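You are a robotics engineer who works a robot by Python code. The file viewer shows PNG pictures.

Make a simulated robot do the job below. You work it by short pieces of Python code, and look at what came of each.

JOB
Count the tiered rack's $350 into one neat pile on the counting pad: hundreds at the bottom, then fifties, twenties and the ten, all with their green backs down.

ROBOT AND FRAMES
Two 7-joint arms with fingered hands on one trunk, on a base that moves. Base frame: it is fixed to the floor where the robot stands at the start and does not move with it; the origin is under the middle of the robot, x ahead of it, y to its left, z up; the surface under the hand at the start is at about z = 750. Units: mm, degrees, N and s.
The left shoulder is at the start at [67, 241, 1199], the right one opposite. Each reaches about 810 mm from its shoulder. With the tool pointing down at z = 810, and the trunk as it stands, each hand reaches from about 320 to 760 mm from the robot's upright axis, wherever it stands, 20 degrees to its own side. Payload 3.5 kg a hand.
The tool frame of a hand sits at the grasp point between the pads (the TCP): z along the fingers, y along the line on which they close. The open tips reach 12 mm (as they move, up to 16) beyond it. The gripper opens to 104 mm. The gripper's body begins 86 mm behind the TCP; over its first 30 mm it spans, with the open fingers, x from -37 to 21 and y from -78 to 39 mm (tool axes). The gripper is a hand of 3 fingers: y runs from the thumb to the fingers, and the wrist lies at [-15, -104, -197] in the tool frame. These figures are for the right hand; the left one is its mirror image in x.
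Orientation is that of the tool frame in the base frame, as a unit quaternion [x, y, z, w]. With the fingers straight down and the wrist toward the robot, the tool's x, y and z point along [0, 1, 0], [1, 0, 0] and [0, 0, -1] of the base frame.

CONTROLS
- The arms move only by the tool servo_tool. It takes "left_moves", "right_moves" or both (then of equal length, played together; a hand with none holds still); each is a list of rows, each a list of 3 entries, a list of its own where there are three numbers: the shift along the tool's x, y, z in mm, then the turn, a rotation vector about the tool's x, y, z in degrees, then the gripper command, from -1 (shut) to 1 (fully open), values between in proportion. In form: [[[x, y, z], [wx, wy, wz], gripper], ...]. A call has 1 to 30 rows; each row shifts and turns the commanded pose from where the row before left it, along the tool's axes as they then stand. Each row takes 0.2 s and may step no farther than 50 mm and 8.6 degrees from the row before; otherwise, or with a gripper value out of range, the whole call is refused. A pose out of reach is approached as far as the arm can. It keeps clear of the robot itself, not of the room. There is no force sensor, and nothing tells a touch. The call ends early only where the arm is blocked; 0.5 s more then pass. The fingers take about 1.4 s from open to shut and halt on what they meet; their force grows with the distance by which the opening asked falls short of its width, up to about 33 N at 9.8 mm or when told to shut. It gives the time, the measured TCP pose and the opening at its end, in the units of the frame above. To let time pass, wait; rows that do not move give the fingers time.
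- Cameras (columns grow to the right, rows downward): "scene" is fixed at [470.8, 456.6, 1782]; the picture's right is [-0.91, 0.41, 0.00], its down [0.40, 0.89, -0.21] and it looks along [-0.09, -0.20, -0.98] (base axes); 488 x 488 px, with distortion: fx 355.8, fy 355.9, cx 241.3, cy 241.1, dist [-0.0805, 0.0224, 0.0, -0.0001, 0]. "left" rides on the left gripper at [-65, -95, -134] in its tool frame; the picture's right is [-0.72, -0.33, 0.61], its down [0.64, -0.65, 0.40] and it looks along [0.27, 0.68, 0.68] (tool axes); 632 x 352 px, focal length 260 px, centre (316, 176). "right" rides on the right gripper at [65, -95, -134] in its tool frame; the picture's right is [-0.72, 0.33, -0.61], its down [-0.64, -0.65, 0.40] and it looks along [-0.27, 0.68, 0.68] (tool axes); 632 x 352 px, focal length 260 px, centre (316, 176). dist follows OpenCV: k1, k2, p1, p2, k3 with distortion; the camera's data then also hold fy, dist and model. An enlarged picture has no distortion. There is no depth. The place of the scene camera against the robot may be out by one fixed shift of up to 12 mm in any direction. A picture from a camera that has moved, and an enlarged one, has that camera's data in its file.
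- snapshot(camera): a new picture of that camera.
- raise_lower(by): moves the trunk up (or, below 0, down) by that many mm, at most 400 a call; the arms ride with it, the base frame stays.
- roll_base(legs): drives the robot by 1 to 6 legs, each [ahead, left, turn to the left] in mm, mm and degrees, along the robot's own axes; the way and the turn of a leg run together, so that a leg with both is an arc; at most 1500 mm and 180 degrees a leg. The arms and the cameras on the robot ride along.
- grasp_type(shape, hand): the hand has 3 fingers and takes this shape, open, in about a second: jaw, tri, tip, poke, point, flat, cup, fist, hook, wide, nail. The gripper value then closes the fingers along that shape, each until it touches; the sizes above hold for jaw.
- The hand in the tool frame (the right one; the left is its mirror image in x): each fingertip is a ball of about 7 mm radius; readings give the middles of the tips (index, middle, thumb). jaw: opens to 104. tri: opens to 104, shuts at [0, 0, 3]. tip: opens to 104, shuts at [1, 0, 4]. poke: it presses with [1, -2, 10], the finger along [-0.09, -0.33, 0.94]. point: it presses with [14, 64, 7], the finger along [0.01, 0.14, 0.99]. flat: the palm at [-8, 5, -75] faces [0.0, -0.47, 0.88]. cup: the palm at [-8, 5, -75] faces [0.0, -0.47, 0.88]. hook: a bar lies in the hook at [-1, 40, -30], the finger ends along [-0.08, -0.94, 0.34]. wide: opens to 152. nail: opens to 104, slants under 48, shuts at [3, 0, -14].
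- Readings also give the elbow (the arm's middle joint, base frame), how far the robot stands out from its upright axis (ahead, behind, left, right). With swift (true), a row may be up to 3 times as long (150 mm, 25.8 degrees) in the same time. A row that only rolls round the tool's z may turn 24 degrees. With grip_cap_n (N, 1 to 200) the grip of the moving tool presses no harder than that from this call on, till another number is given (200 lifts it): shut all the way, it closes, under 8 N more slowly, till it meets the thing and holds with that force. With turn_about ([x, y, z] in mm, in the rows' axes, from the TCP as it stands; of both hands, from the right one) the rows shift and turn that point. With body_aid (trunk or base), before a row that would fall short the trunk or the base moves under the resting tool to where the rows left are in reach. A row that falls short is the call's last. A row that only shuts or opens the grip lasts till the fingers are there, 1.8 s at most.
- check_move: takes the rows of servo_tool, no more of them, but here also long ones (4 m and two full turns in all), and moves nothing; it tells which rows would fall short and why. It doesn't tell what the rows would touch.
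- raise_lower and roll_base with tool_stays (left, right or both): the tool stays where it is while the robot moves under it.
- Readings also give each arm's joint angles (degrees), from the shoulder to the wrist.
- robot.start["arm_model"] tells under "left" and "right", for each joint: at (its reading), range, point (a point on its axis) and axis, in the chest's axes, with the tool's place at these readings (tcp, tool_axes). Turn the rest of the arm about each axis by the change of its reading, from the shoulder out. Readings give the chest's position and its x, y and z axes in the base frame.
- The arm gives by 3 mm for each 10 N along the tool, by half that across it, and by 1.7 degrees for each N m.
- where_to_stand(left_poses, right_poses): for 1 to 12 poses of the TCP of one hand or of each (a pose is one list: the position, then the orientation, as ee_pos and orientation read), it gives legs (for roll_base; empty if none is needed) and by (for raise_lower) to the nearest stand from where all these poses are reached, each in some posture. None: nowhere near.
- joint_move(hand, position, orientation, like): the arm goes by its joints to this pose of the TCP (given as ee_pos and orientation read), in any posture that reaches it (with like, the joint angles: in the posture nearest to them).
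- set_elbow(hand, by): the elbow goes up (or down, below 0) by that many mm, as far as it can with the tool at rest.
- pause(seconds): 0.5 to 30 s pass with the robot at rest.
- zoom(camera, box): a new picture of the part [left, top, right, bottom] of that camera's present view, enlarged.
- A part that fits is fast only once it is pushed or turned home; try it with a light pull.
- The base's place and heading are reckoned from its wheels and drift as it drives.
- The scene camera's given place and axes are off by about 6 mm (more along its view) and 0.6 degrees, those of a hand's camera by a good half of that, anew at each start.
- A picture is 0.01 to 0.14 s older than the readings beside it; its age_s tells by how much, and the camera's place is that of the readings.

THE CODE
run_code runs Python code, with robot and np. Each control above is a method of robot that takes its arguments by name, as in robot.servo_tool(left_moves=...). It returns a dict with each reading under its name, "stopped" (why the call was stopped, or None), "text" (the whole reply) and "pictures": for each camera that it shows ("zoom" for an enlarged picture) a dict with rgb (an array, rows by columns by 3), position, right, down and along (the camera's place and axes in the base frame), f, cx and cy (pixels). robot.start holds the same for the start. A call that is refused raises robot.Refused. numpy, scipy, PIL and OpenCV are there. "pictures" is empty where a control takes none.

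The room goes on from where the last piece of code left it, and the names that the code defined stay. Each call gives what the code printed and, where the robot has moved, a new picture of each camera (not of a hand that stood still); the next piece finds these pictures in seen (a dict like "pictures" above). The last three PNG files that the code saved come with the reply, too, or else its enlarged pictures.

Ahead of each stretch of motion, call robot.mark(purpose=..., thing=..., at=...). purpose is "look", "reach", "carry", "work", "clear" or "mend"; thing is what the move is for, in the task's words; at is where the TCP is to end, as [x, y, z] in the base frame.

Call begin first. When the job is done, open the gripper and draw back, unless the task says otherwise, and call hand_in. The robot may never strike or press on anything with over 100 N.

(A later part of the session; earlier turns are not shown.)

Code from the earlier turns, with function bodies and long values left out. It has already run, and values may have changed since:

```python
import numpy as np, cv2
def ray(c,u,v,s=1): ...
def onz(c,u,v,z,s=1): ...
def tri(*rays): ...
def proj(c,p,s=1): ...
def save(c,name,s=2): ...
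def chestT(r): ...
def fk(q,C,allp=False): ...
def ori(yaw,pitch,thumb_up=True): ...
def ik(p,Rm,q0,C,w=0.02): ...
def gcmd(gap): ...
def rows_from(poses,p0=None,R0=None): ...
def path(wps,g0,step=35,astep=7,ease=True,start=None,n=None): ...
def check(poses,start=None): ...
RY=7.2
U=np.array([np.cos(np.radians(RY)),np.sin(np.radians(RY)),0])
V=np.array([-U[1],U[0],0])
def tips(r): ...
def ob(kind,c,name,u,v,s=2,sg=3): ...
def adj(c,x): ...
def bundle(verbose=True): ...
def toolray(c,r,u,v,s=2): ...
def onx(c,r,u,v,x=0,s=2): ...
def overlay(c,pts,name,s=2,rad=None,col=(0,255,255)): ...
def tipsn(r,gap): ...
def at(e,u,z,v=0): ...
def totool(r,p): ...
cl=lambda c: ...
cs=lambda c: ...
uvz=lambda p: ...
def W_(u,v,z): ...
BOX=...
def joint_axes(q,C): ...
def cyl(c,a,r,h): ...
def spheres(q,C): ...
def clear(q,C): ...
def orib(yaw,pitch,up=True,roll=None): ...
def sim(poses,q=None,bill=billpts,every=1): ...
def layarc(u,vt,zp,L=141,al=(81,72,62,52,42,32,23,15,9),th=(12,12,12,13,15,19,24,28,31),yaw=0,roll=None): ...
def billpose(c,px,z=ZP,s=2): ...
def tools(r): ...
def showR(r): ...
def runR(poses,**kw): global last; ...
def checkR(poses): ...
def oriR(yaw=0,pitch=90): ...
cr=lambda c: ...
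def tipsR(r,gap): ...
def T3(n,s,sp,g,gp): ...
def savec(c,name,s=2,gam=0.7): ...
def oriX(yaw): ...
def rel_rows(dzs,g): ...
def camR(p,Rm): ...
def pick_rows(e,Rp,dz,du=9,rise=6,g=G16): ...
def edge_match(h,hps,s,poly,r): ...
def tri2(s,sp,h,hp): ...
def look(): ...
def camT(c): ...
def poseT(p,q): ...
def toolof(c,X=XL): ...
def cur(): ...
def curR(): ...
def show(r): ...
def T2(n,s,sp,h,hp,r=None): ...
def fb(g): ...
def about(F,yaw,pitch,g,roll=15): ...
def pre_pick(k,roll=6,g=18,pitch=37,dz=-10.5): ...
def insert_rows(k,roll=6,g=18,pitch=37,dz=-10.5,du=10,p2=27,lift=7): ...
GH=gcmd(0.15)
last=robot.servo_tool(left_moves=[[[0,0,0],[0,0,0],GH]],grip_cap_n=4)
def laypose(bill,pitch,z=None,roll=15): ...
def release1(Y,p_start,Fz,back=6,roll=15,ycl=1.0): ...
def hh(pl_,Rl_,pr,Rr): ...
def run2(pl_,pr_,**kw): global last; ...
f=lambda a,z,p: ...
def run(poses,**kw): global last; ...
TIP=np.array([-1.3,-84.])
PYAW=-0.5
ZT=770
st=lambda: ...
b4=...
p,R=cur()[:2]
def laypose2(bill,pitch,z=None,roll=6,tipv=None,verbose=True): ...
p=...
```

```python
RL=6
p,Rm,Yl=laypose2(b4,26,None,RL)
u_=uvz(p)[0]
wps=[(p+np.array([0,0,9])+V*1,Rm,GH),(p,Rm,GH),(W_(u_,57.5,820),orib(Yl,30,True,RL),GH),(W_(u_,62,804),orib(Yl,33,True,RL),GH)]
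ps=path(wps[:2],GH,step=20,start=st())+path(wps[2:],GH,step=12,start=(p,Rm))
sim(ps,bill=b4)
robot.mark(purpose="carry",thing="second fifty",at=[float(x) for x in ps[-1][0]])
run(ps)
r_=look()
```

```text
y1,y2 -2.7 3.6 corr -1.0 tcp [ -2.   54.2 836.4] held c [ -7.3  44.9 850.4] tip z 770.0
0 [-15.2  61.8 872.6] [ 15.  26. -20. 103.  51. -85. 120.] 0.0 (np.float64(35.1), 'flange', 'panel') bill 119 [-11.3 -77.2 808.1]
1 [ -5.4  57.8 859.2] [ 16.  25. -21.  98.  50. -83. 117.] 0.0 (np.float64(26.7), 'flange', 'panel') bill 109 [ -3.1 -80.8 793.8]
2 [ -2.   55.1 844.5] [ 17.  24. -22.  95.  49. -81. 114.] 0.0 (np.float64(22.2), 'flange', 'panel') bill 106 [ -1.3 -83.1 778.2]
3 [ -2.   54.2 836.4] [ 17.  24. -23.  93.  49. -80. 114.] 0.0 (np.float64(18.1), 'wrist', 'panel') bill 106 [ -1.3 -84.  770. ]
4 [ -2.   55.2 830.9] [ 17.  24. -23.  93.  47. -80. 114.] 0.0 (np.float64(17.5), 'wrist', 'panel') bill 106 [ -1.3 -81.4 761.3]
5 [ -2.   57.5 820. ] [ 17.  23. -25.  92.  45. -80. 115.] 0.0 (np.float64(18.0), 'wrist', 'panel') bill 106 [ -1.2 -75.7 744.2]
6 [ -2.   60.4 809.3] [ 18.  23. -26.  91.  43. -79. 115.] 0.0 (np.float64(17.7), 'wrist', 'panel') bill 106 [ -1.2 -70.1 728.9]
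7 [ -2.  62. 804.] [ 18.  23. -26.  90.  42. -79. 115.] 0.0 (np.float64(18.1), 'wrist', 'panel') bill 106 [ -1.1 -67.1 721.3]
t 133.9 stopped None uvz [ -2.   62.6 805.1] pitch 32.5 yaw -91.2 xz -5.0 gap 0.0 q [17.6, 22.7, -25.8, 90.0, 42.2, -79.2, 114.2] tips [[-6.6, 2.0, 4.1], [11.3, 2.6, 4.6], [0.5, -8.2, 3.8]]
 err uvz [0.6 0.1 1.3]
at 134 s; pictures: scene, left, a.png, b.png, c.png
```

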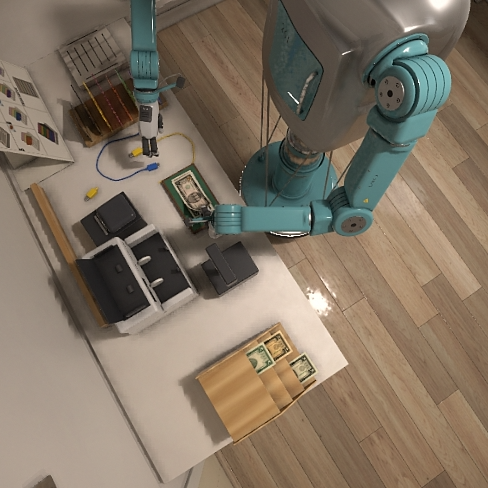

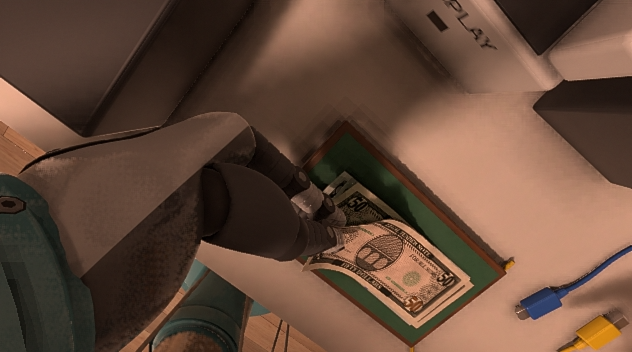

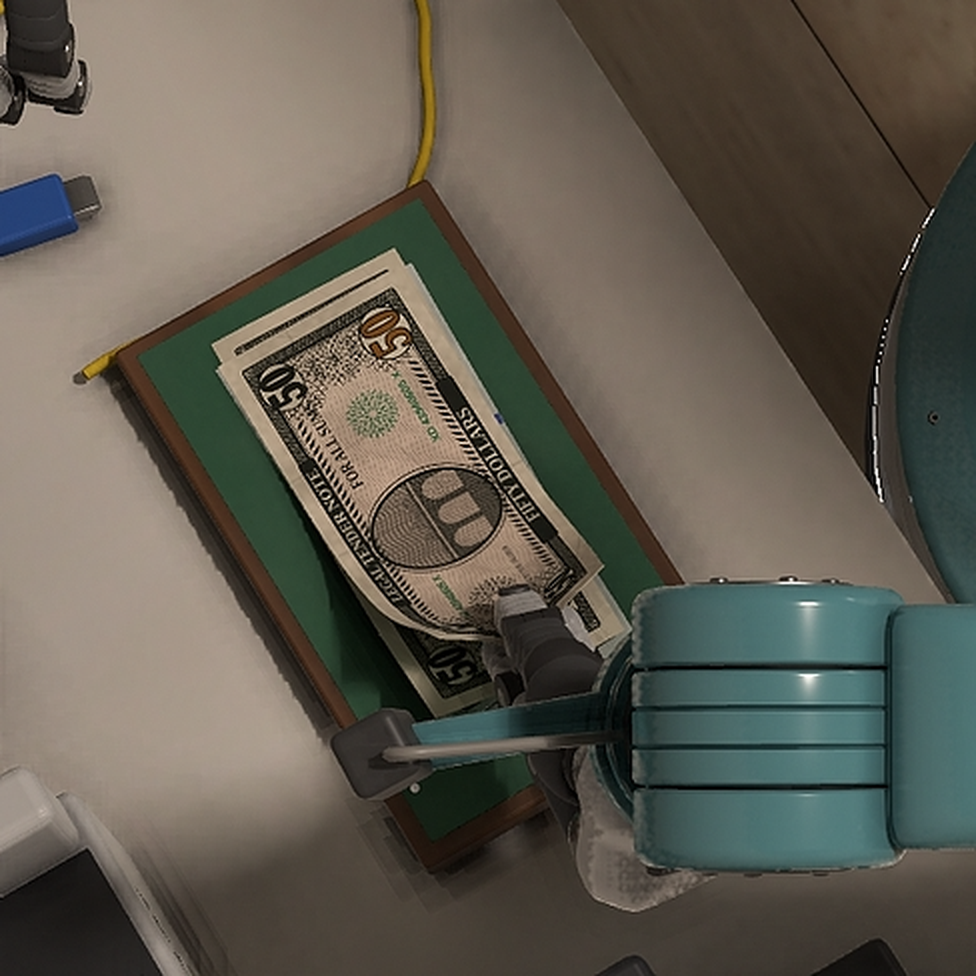

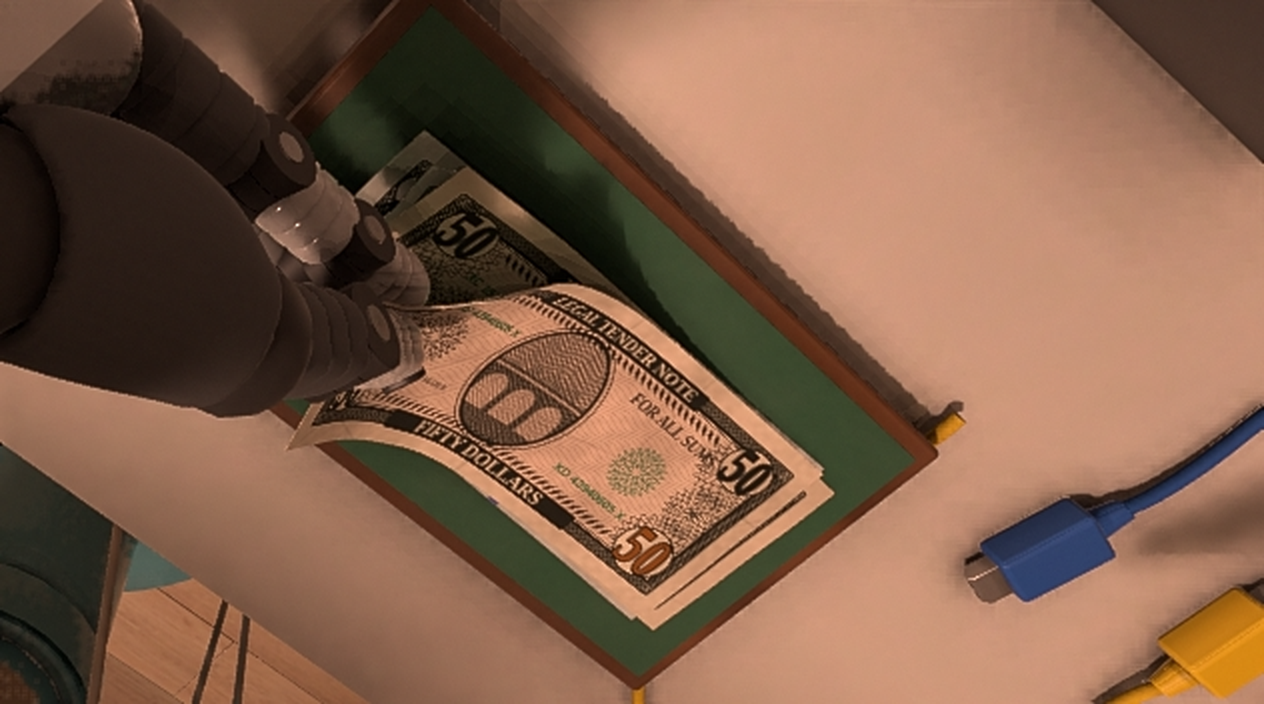

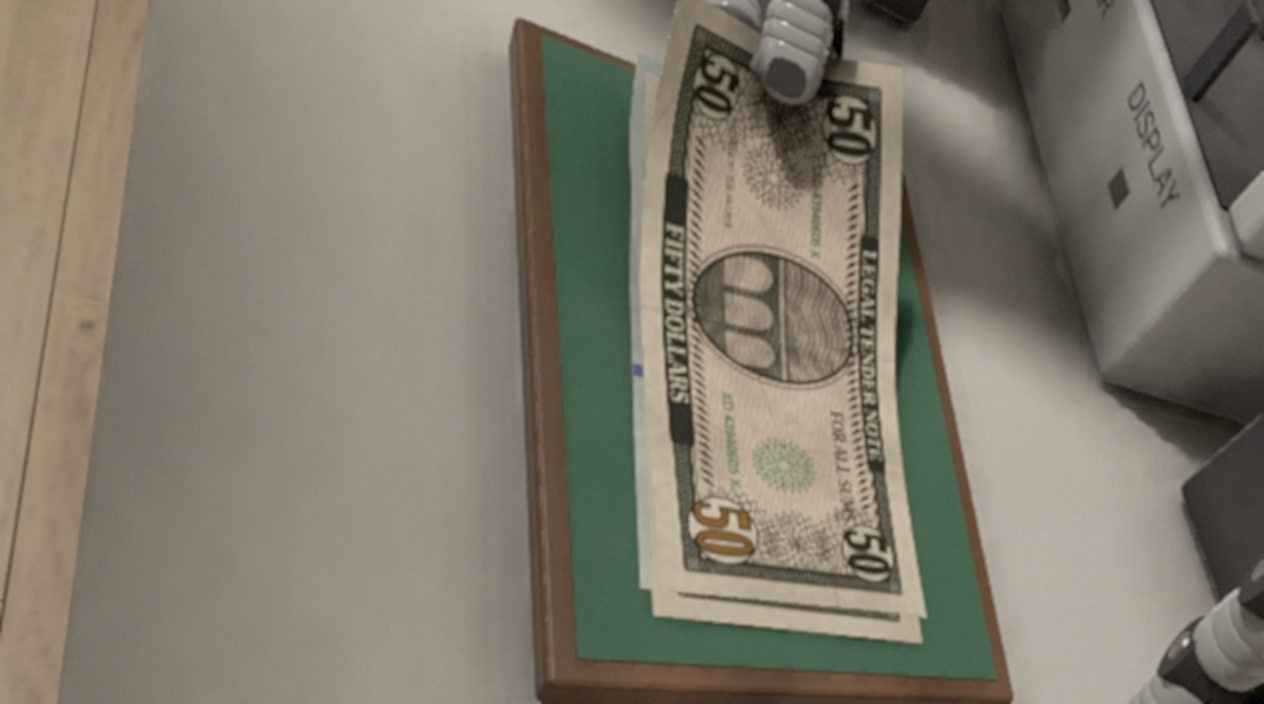

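```python
s,h,g=r_
T2('held front',s,(604,568),h,(289,449))
T3('held back',s,(492,639),g,(903,65))
T3('tip back',s,(221,374),g,(926,615))
print('tip back onz',uvz(onz(cr(g),926,615,768,2)),'tip front',uvz(onz(cr(g),668,590,768,2)))
print('first fifty',uvz(onz(cr(g),921,642,767,2)),uvz(onz(cr(g),653,615,767,2)),'hundred front',uvz(onz(cr(g),640,587,766.5,2)))
s2=robot.zoom(camera="scene",box=[165,165,225,225])['pictures']['zoom'];save(s2,'a.png')
g2=robot.zoom(camera="right",box=[170,0,250,130])['pictures']['zoom'];savec(g2,'c.png')
```

```text
held front [-32.1  56.5 817. ] [0.1, 0.1] tool [ 28.9 -16.3  -1.1]
held back [ 14.2  57.1 823. ] [6.9, 6.9]
tip back [ 32.9 -80.9 764.8] [0.1, 0.1]
tip back onz [ 31.  -82.8 768. ] tip front [-33.8 -82.9 768. ]
first fifty [ 28.6 -90.6 767. ] [-37.1 -89.1 767. ] hundred front [-39.2 -82.  766.5]
at 134 s; pictures: a.png, c.png
```

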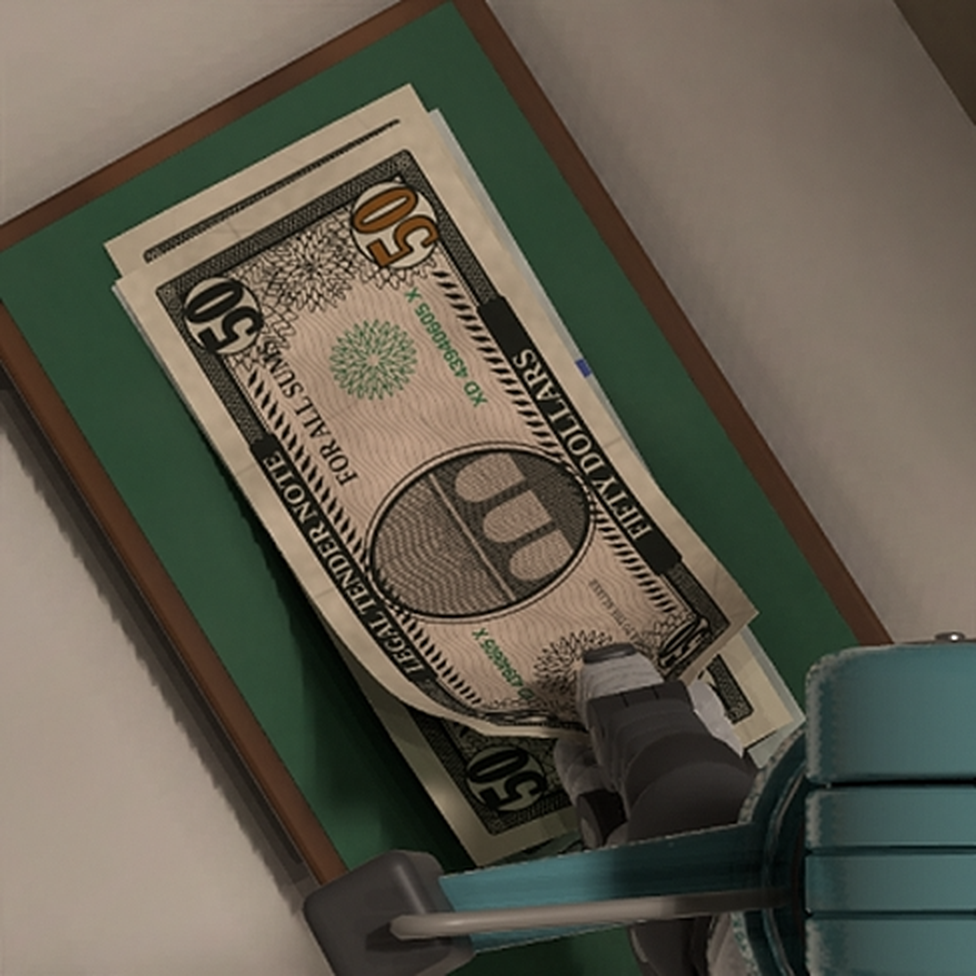

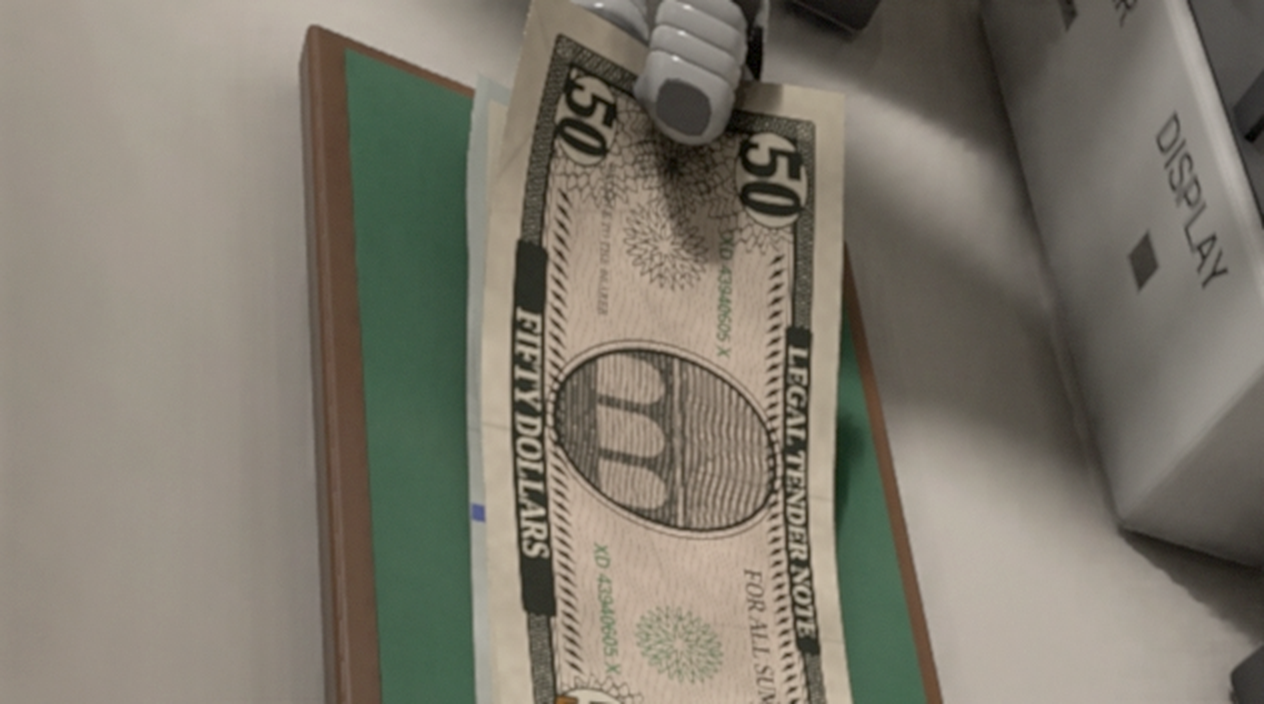

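```python
p0,R0=st()
F=p0+R0.apply([2.5,1.0,4]);print(uvz(F))
F1=F.copy();F1[2]=796.5
ps=[about(F1+V*0.5,Yl,35,0.15,4),about(F1+V*1.5-np.array([0,0,1.0]),Yl,38,6,2)]
ps[0]=(ps[0][0],ps[0][1],GH)
for x in ps: print(uvz(x[0]),x[2])
# lowest finger points
sim(ps,bill=[])
for i in range(1,6):
    f=i/5;ps.append(about(F1+V*(1.5+8.5*f**2),Yl,38+34*f,min(28,6+6*i),2-2*f))
sim(ps,bill=[])
```

```text
[ -4.3  59.4 801.2]
[ -2.   61.1 801.7] -0.9971153846153846
[ -2.1  58.8 804.6] -0.8846153846153846
0 [ -2.   61.1 801.7] [ 19.  22. -27.  89.  40. -82. 117.] 0.0 (np.float64(24.4), 'wrist', 'panel') bill 0 
1 [ -2.1  58.8 804.6] [ 20.  21. -28.  90.  38. -85. 121.] 0.0 (np.float64(33.5), 'flange', 'panel') bill 0 
0 [ -2.   61.1 801.7] [ 19.  22. -27.  89.  40. -82. 117.] 0.0 (np.float64(24.4), 'wrist', 'panel') bill 0 
1 [ -2.1  58.8 804.6] [ 20.  21. -28.  90.  38. -85. 121.] 0.0 (np.float64(33.5), 'flange', 'panel') bill 0 
2 [ -2.2  54.8 808.6] [ 23.  19. -32.  90.  32. -91. 126.] 0.0 (np.float64(49.6), 'cam', 'counter') bill 0 
3 [ -2.3  52.1 809.6] [ 26.  17. -36.  90.  27. -96. 129.] 0.0 (np.float64(50.6), 'cam', 'counter') bill 0 
4 [ -2.3  49.8 809.9] [  29.   14.  -39.   88.   22. -101.  132.] 0.0 (np.float64(50.1), 'cam', 'counter') bill 0 
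5 [ -2.2  48.9 808.9] [  31.   12.  -43.   84.   18. -106.  135.] 0.0 (np.float64(47.6), 'cam', 'counter') bill 0 
6 [ -2.1  50.6 806.8] [  34.    9.  -47.   80.   14. -109.  136.] 0.0 (np.float64(46.9), 'cam', 'counter') bill 0 
at 134 s; pictures: none, as the robot has not moved
```

```python
robot.mark(purpose="clear",thing="second fifty",at=[float(x) for x in W_(-73,125,877)])
rel=ps
run(rel[:2])
r_=look()
```

```text
t 134.8 stopped None uvz [ -2.   58.6 805.6] pitch 37.9 yaw -90.5 xz -1.7 gap 5.5 q [20.2, 20.8, -28.0, 90.0, 37.6, -85.4, 121.1] tips [[-5.5, 9.9, 4.2], [10.6, 9.7, 4.1], [0.4, -10.3, 3.7]]
 err uvz [-0.5 -0.7  1.4]
at 135 s; pictures: scene, left, a.png, b.png, c.png
```

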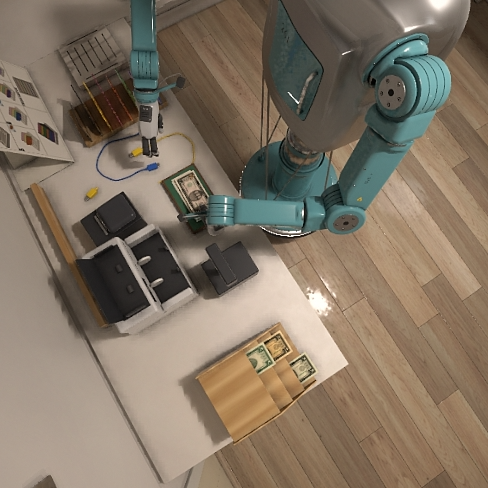

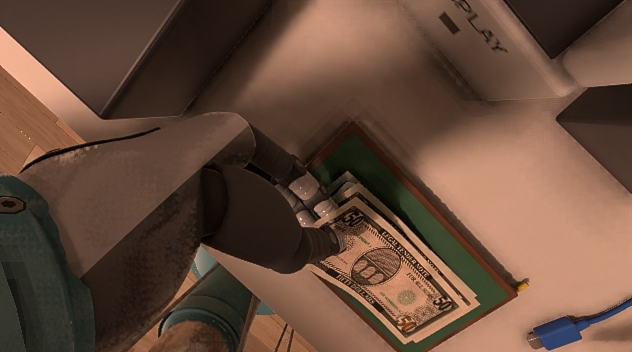

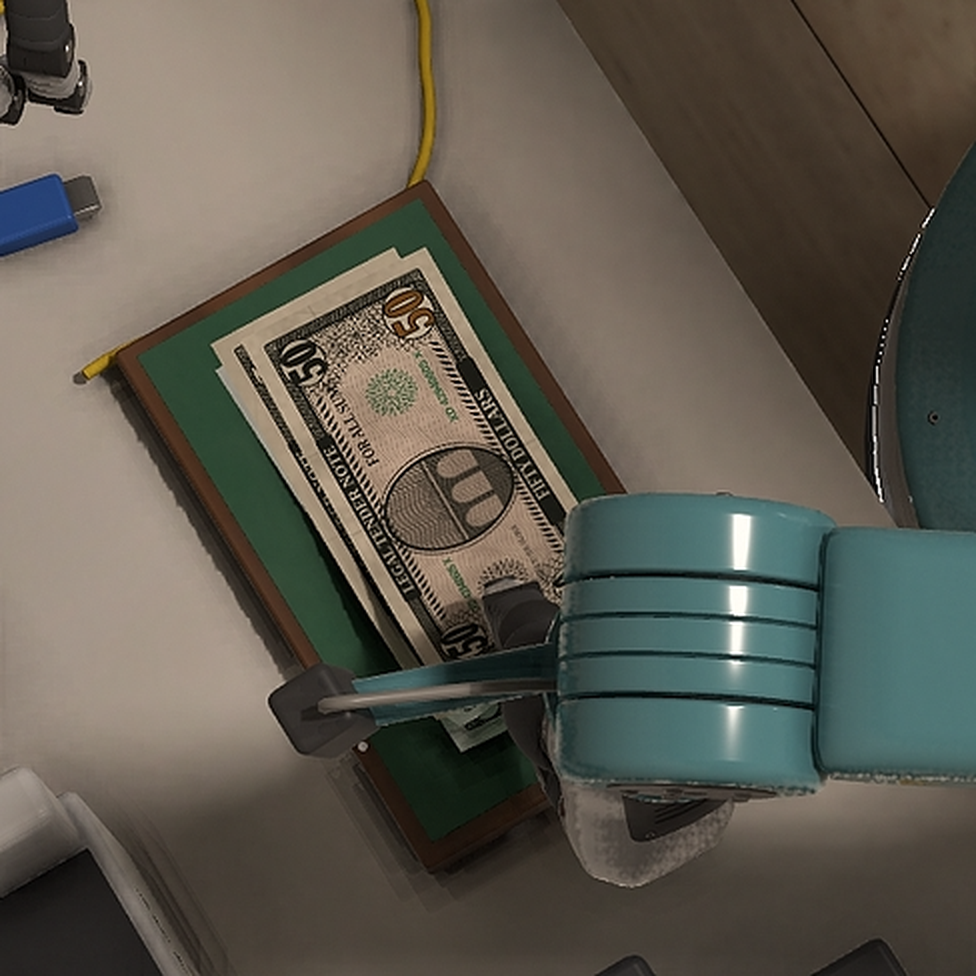

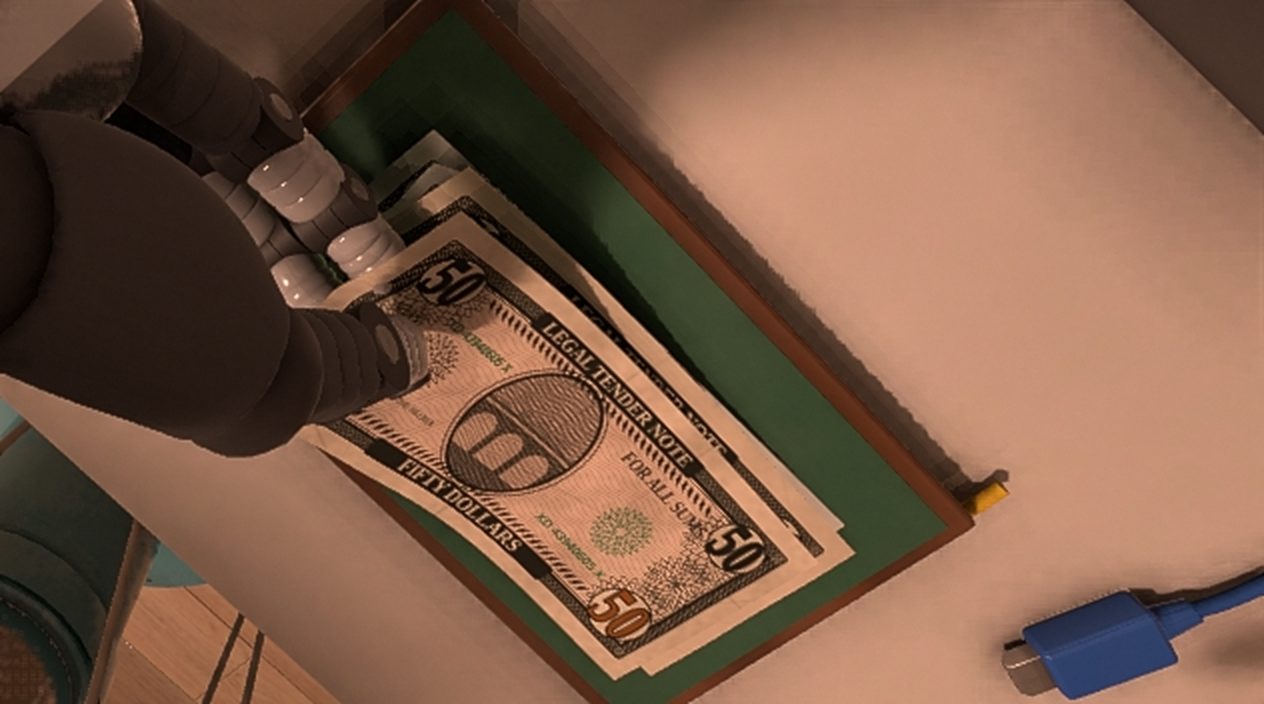

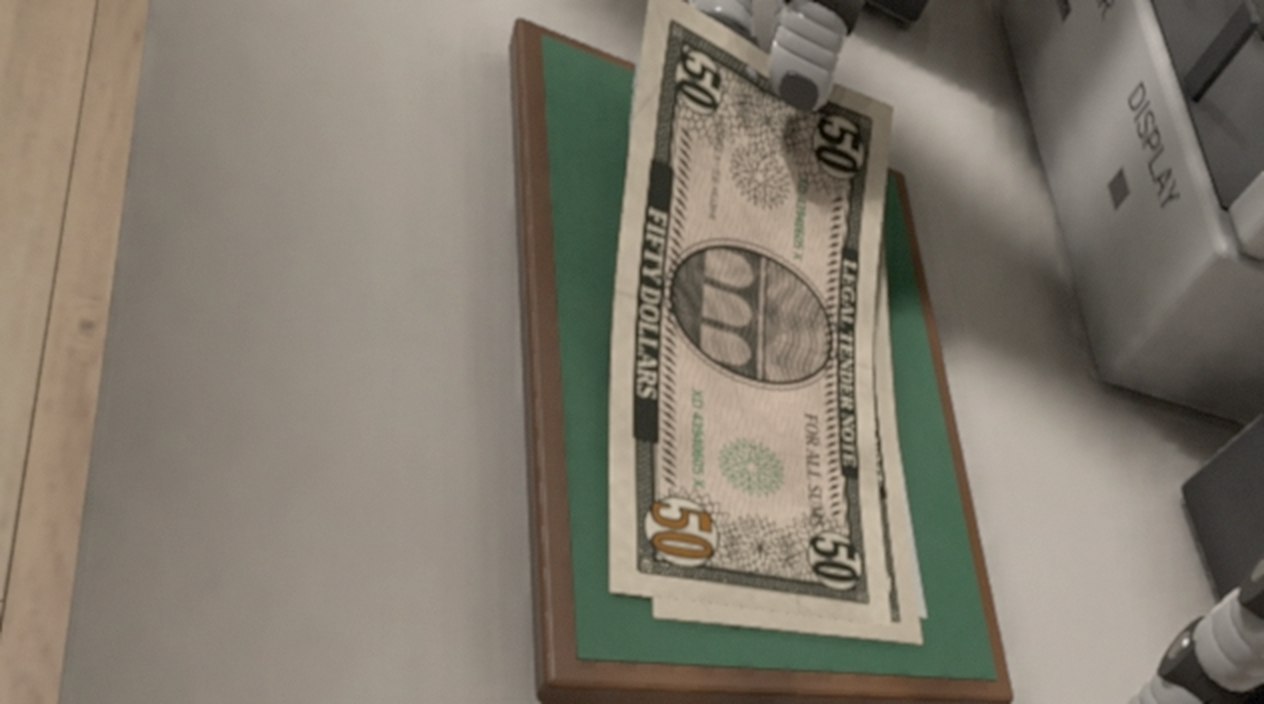

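```python
s,h,g=r_
T3('tip front',s,(427,248),g,(609,592))
print('tip front',uvz(onz(cr(g),609,592,767,2)),'tip back',uvz(onz(cr(g),886,621,767.5,2)))
p_,e=tri(ray(cl(h),468,213,2),ray(cr(g),892,107,2));print('held back',uvz(p_),e,totool(toolof(h),p_))
g2=robot.zoom(camera="right",box=[150,0,270,130])['pictures']['zoom'];savec(g2,'c.png')
h2=robot.zoom(camera="left",box=[300,160,400,260])['pictures']['zoom'];save(h2,'b.png')
print(g2['rgb'].shape,h2['rgb'].shape)
for z in (800,805,810,815): print(z,uvz(onz(cr(g),648,0,z,2)))
```

```text
tip front [-44.9 -83.3 765.2] [0.4, 0.4]
tip front [-45.8 -84.1 767. ] tip back [ 19.2 -85.3 767.5]
held back [ 26.   59.4 807.5] [0.3, 0.3] [-28.6   0.9  -2.1]
(352, 632, 3) (352, 632, 3)
800 [-35.9  69.3 800. ]
805 [-37.7  61.9 805. ]
810 [-39.5  54.4 810. ]
815 [-41.2  46.9 815. ]
at 135 s; pictures: c.png, b.png
```

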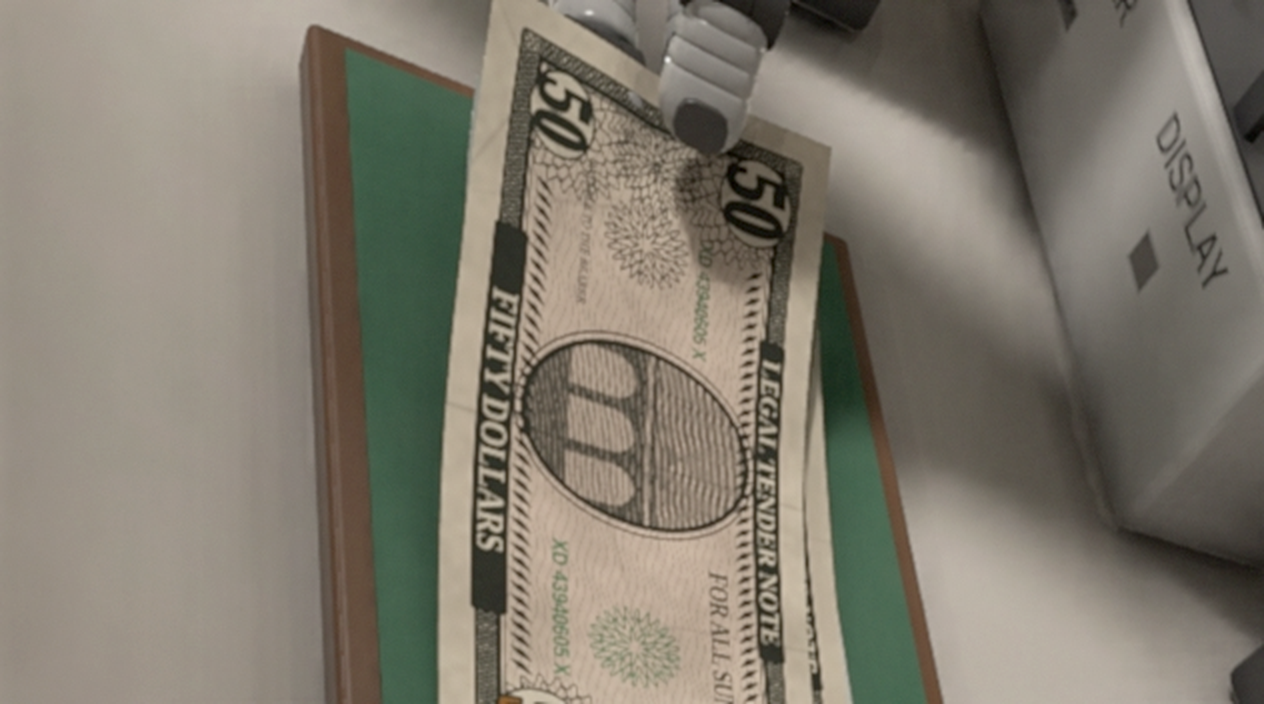

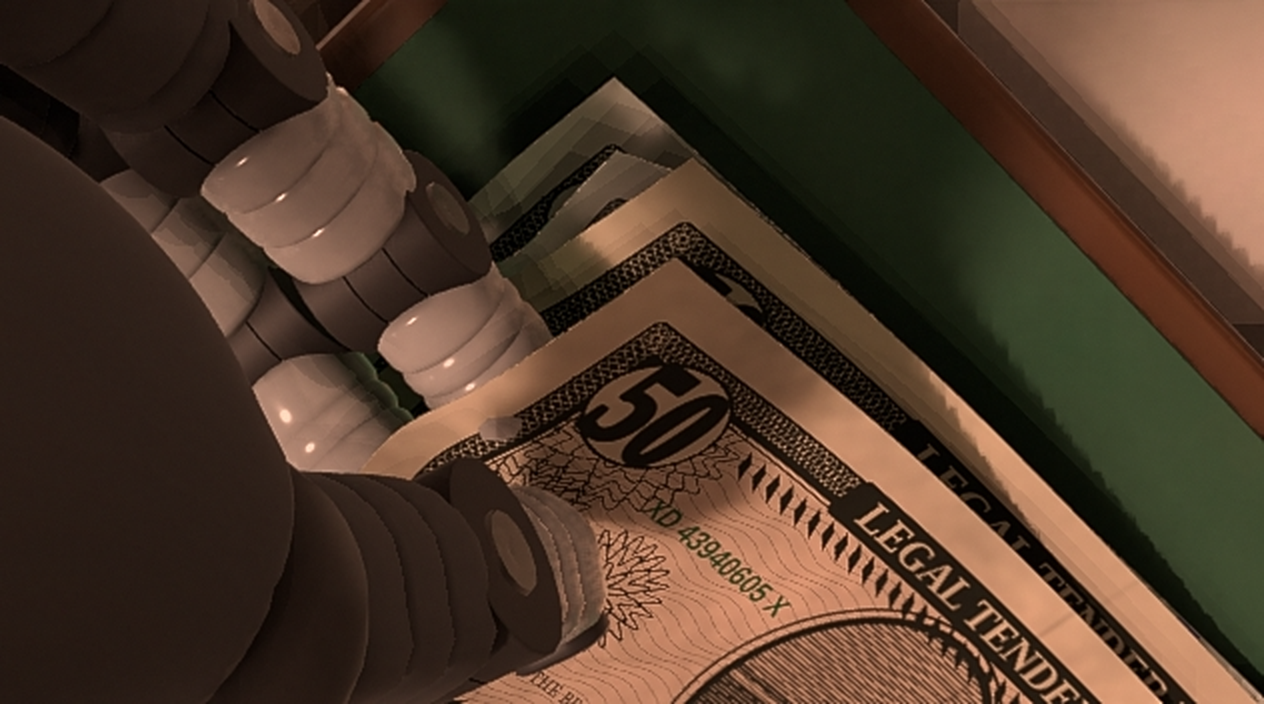

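```python
p0,R0=st()
robot.mark(purpose="mend",thing="second fifty",at=[float(x) for x in p0+U*4.5])
run([(p0,R0,GH)])
r_=look()
```

```text
t 135.9 stopped None uvz [ -2.3  58.6 805.4] pitch 37.9 yaw -90.7 xz -1.7 gap 0.0 q [20.2, 20.8, -28.0, 90.0, 37.6, -85.4, 121.1] tips [[-7.2, 4.5, 5.1], [10.8, 0.6, 4.1], [-0.3, -7.7, 3.5]]
 err uvz [-0.5 -0.3  0.8]
at 136 s; pictures: scene, left, a.png, b.png, c.png
```

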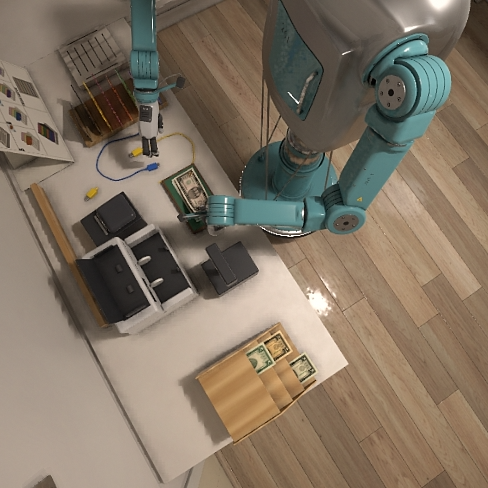

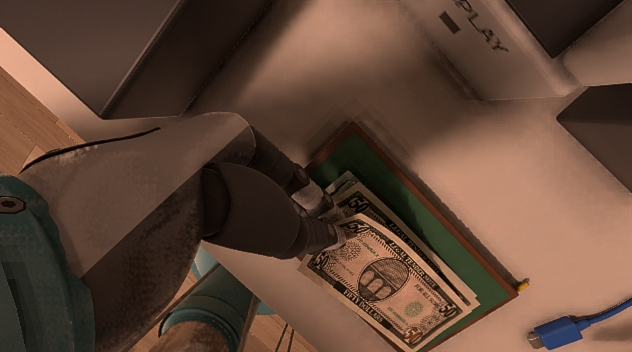

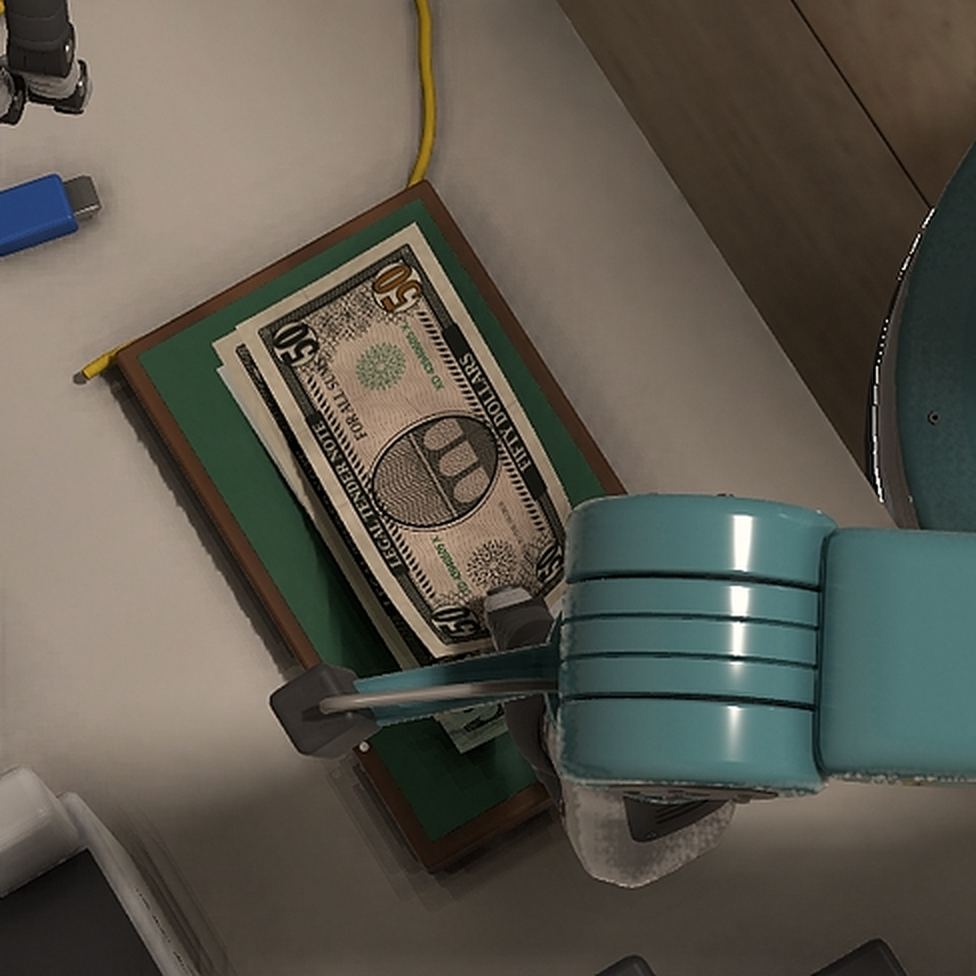

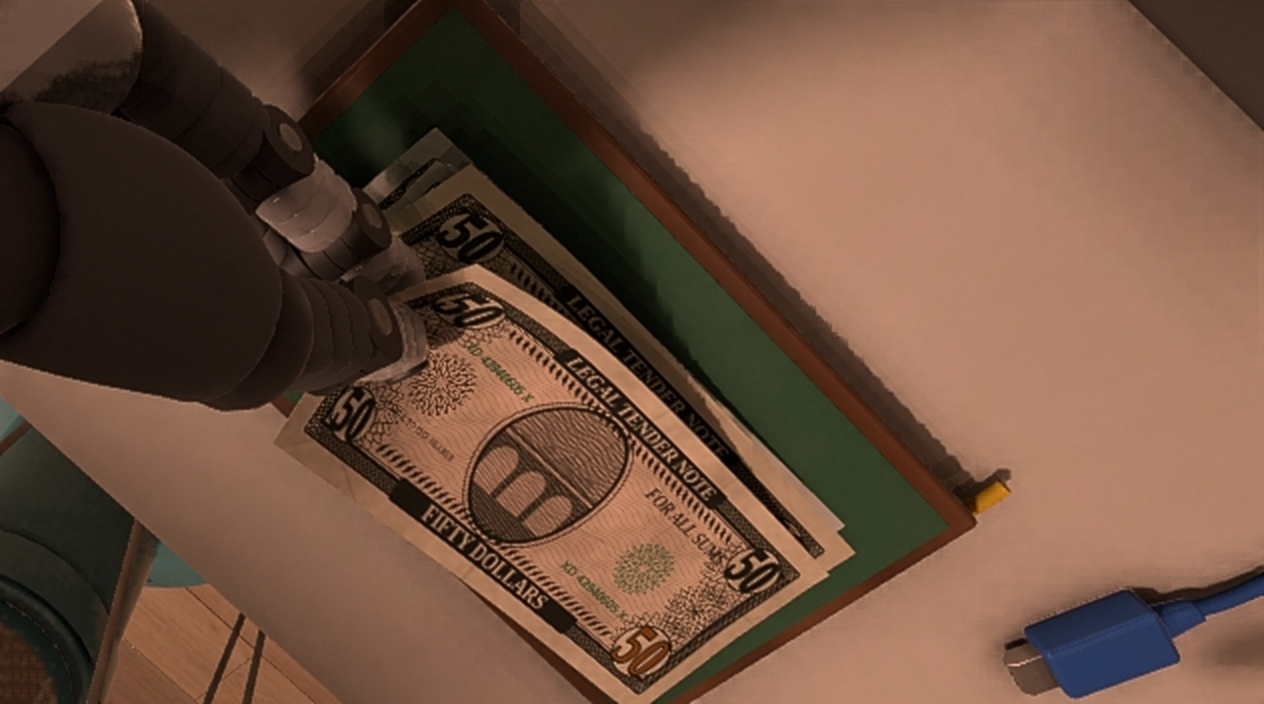

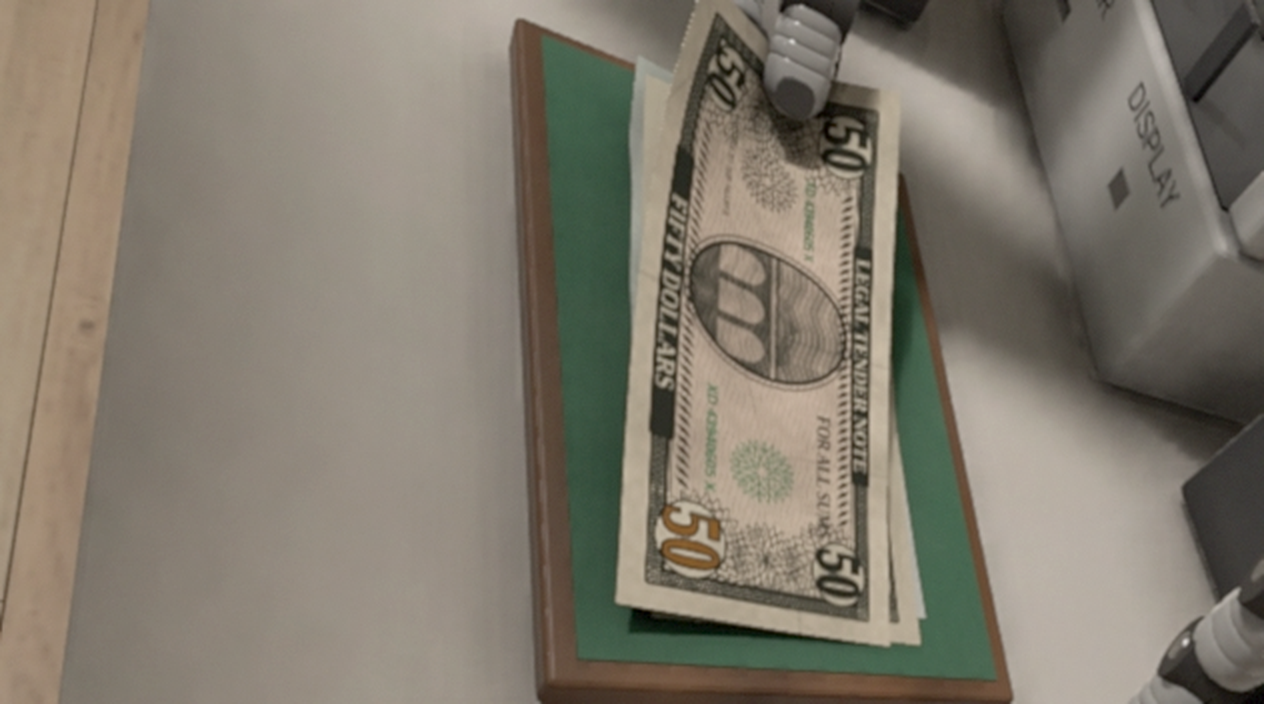

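```python
s,h,g=r_
T3('tip front',s,(415,222),g,(616,603))
T3('tip back',s,(237,326),g,(889,645))
def T4(n,h,hp,g,gp):
    p_,e=tri(ray(cl(h),*hp,2),ray(cr(g),*gp,2));t=totool(toolof(h),p_);print(n,uvz(p_),e,'tool',t);return t
T4('tip back',h,(828,573),g,(889,645))
T4('held back',h,(476,264),g,(900,92))
for z in (808,812,816): print(z,uvz(onz(cl(h),274,442,z,2)))
```

```text
tip front [-45.3 -89.8 772.3] [0.5, 0.5]
tip back [ 20.2 -91.6 765.9] [0.4, 0.4]
tip back [ 19.  -92.1 767.2] [0.1, 0.1] tool [-25.8 -60.7 142.2]
held back [ 22.4  53.5 816.8] [0.4, 0.4] tool [-25.7 -10.4  -3.2]
808 [-40.1  49.6 808. ]
812 [-37.6  51.  812. ]
816 [-35.1  52.5 816. ]
at 136 s; pictures: none, as the robot has not moved
```

```python
p0,R0=st()
Rz=R.from_euler('z',2.6,degrees=True)
p1=p0+U*4.0+V*3.0
run([(p1,Rz*R0,GH)])
r_=look()
```

```text
t 136.7 stopped None uvz [  1.5  62.1 805.5] pitch 38.0 yaw -88.3 xz -1.6 gap 0.0 q [19.8, 20.6, -27.2, 90.1, 36.9, -85.2, 123.0] tips [[-7.2, 4.5, 5.1], [8.8, 0.7, 3.9], [-0.9, -6.6, 4.3]]
 err uvz [-0.1 -0.8 -0.2]
at 137 s; pictures: scene, left, a.png, b.png, c.png
```

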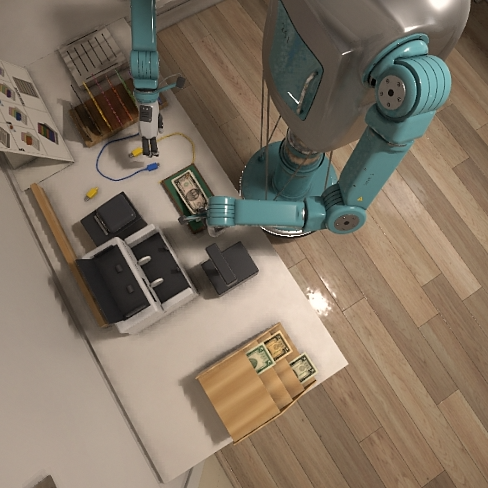

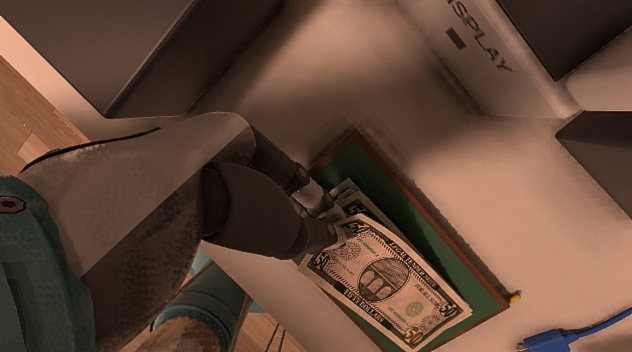

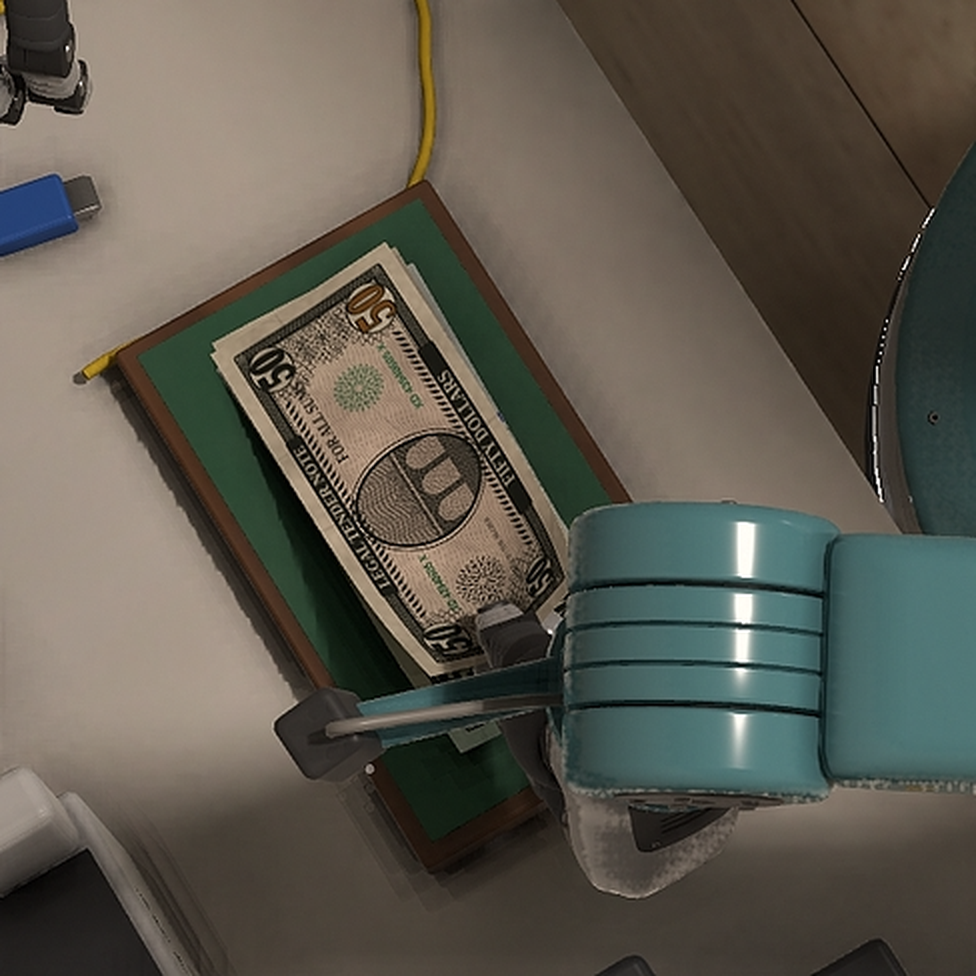

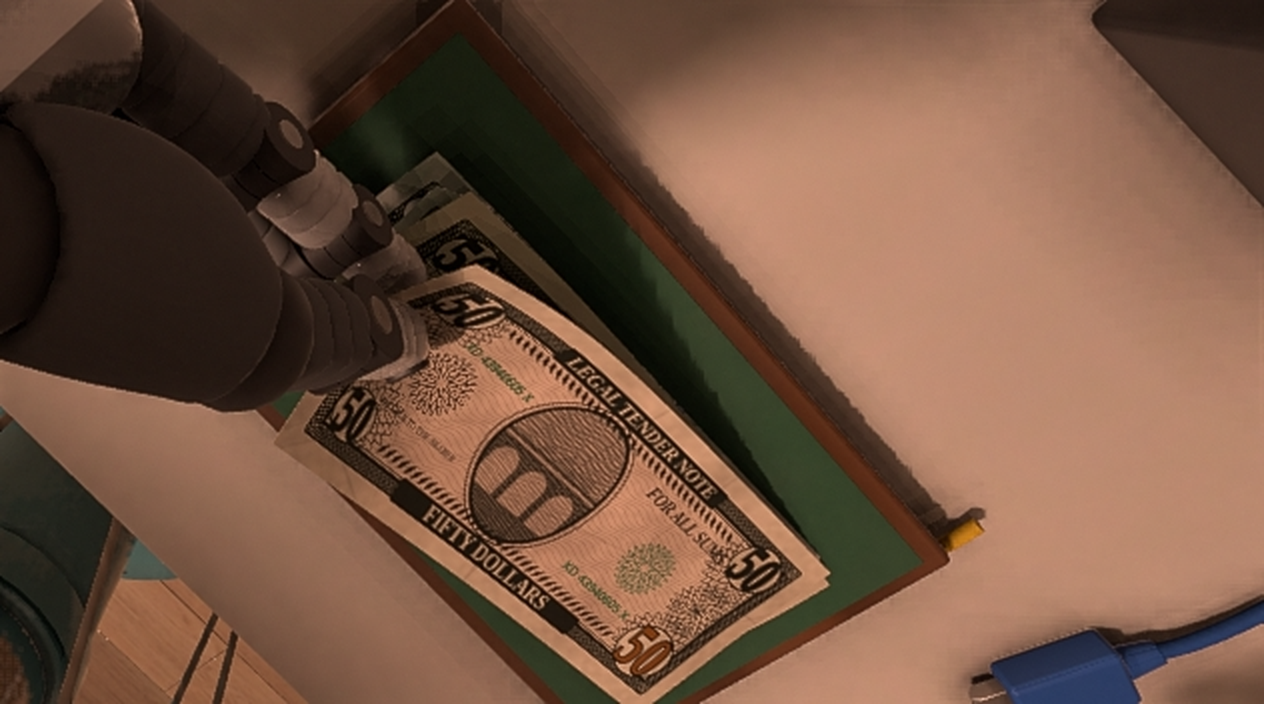

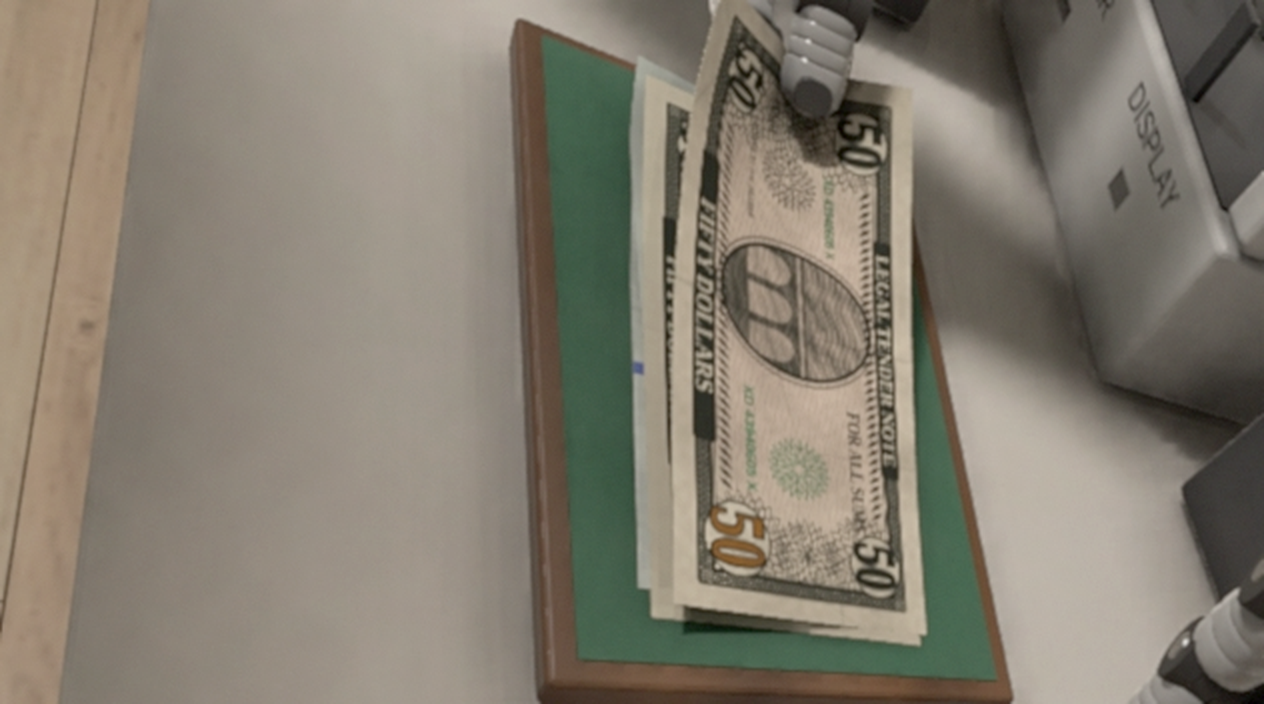

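```python
robot.mark(purpose="clear",thing="second fifty",at=[float(x) for x in W_(-73,125,877)])
p0,R0=st()
run([(p0,R0,gcmd(6))])
r_=look()
```

```text
t 137.7 stopped None uvz [  1.4  62.4 805.4] pitch 38.0 yaw -88.3 xz -1.7 gap 6.9 q [19.8, 20.7, -27.2, 90.1, 36.9, -85.2, 122.9] tips [[-6.1, 9.8, 4.3], [11.2, 10.2, 4.2], [0.7, -11.4, 2.6]]
 err uvz [-0.2 -0.3 -0.3]
at 138 s; pictures: scene, left, a.png, b.png, c.png
```

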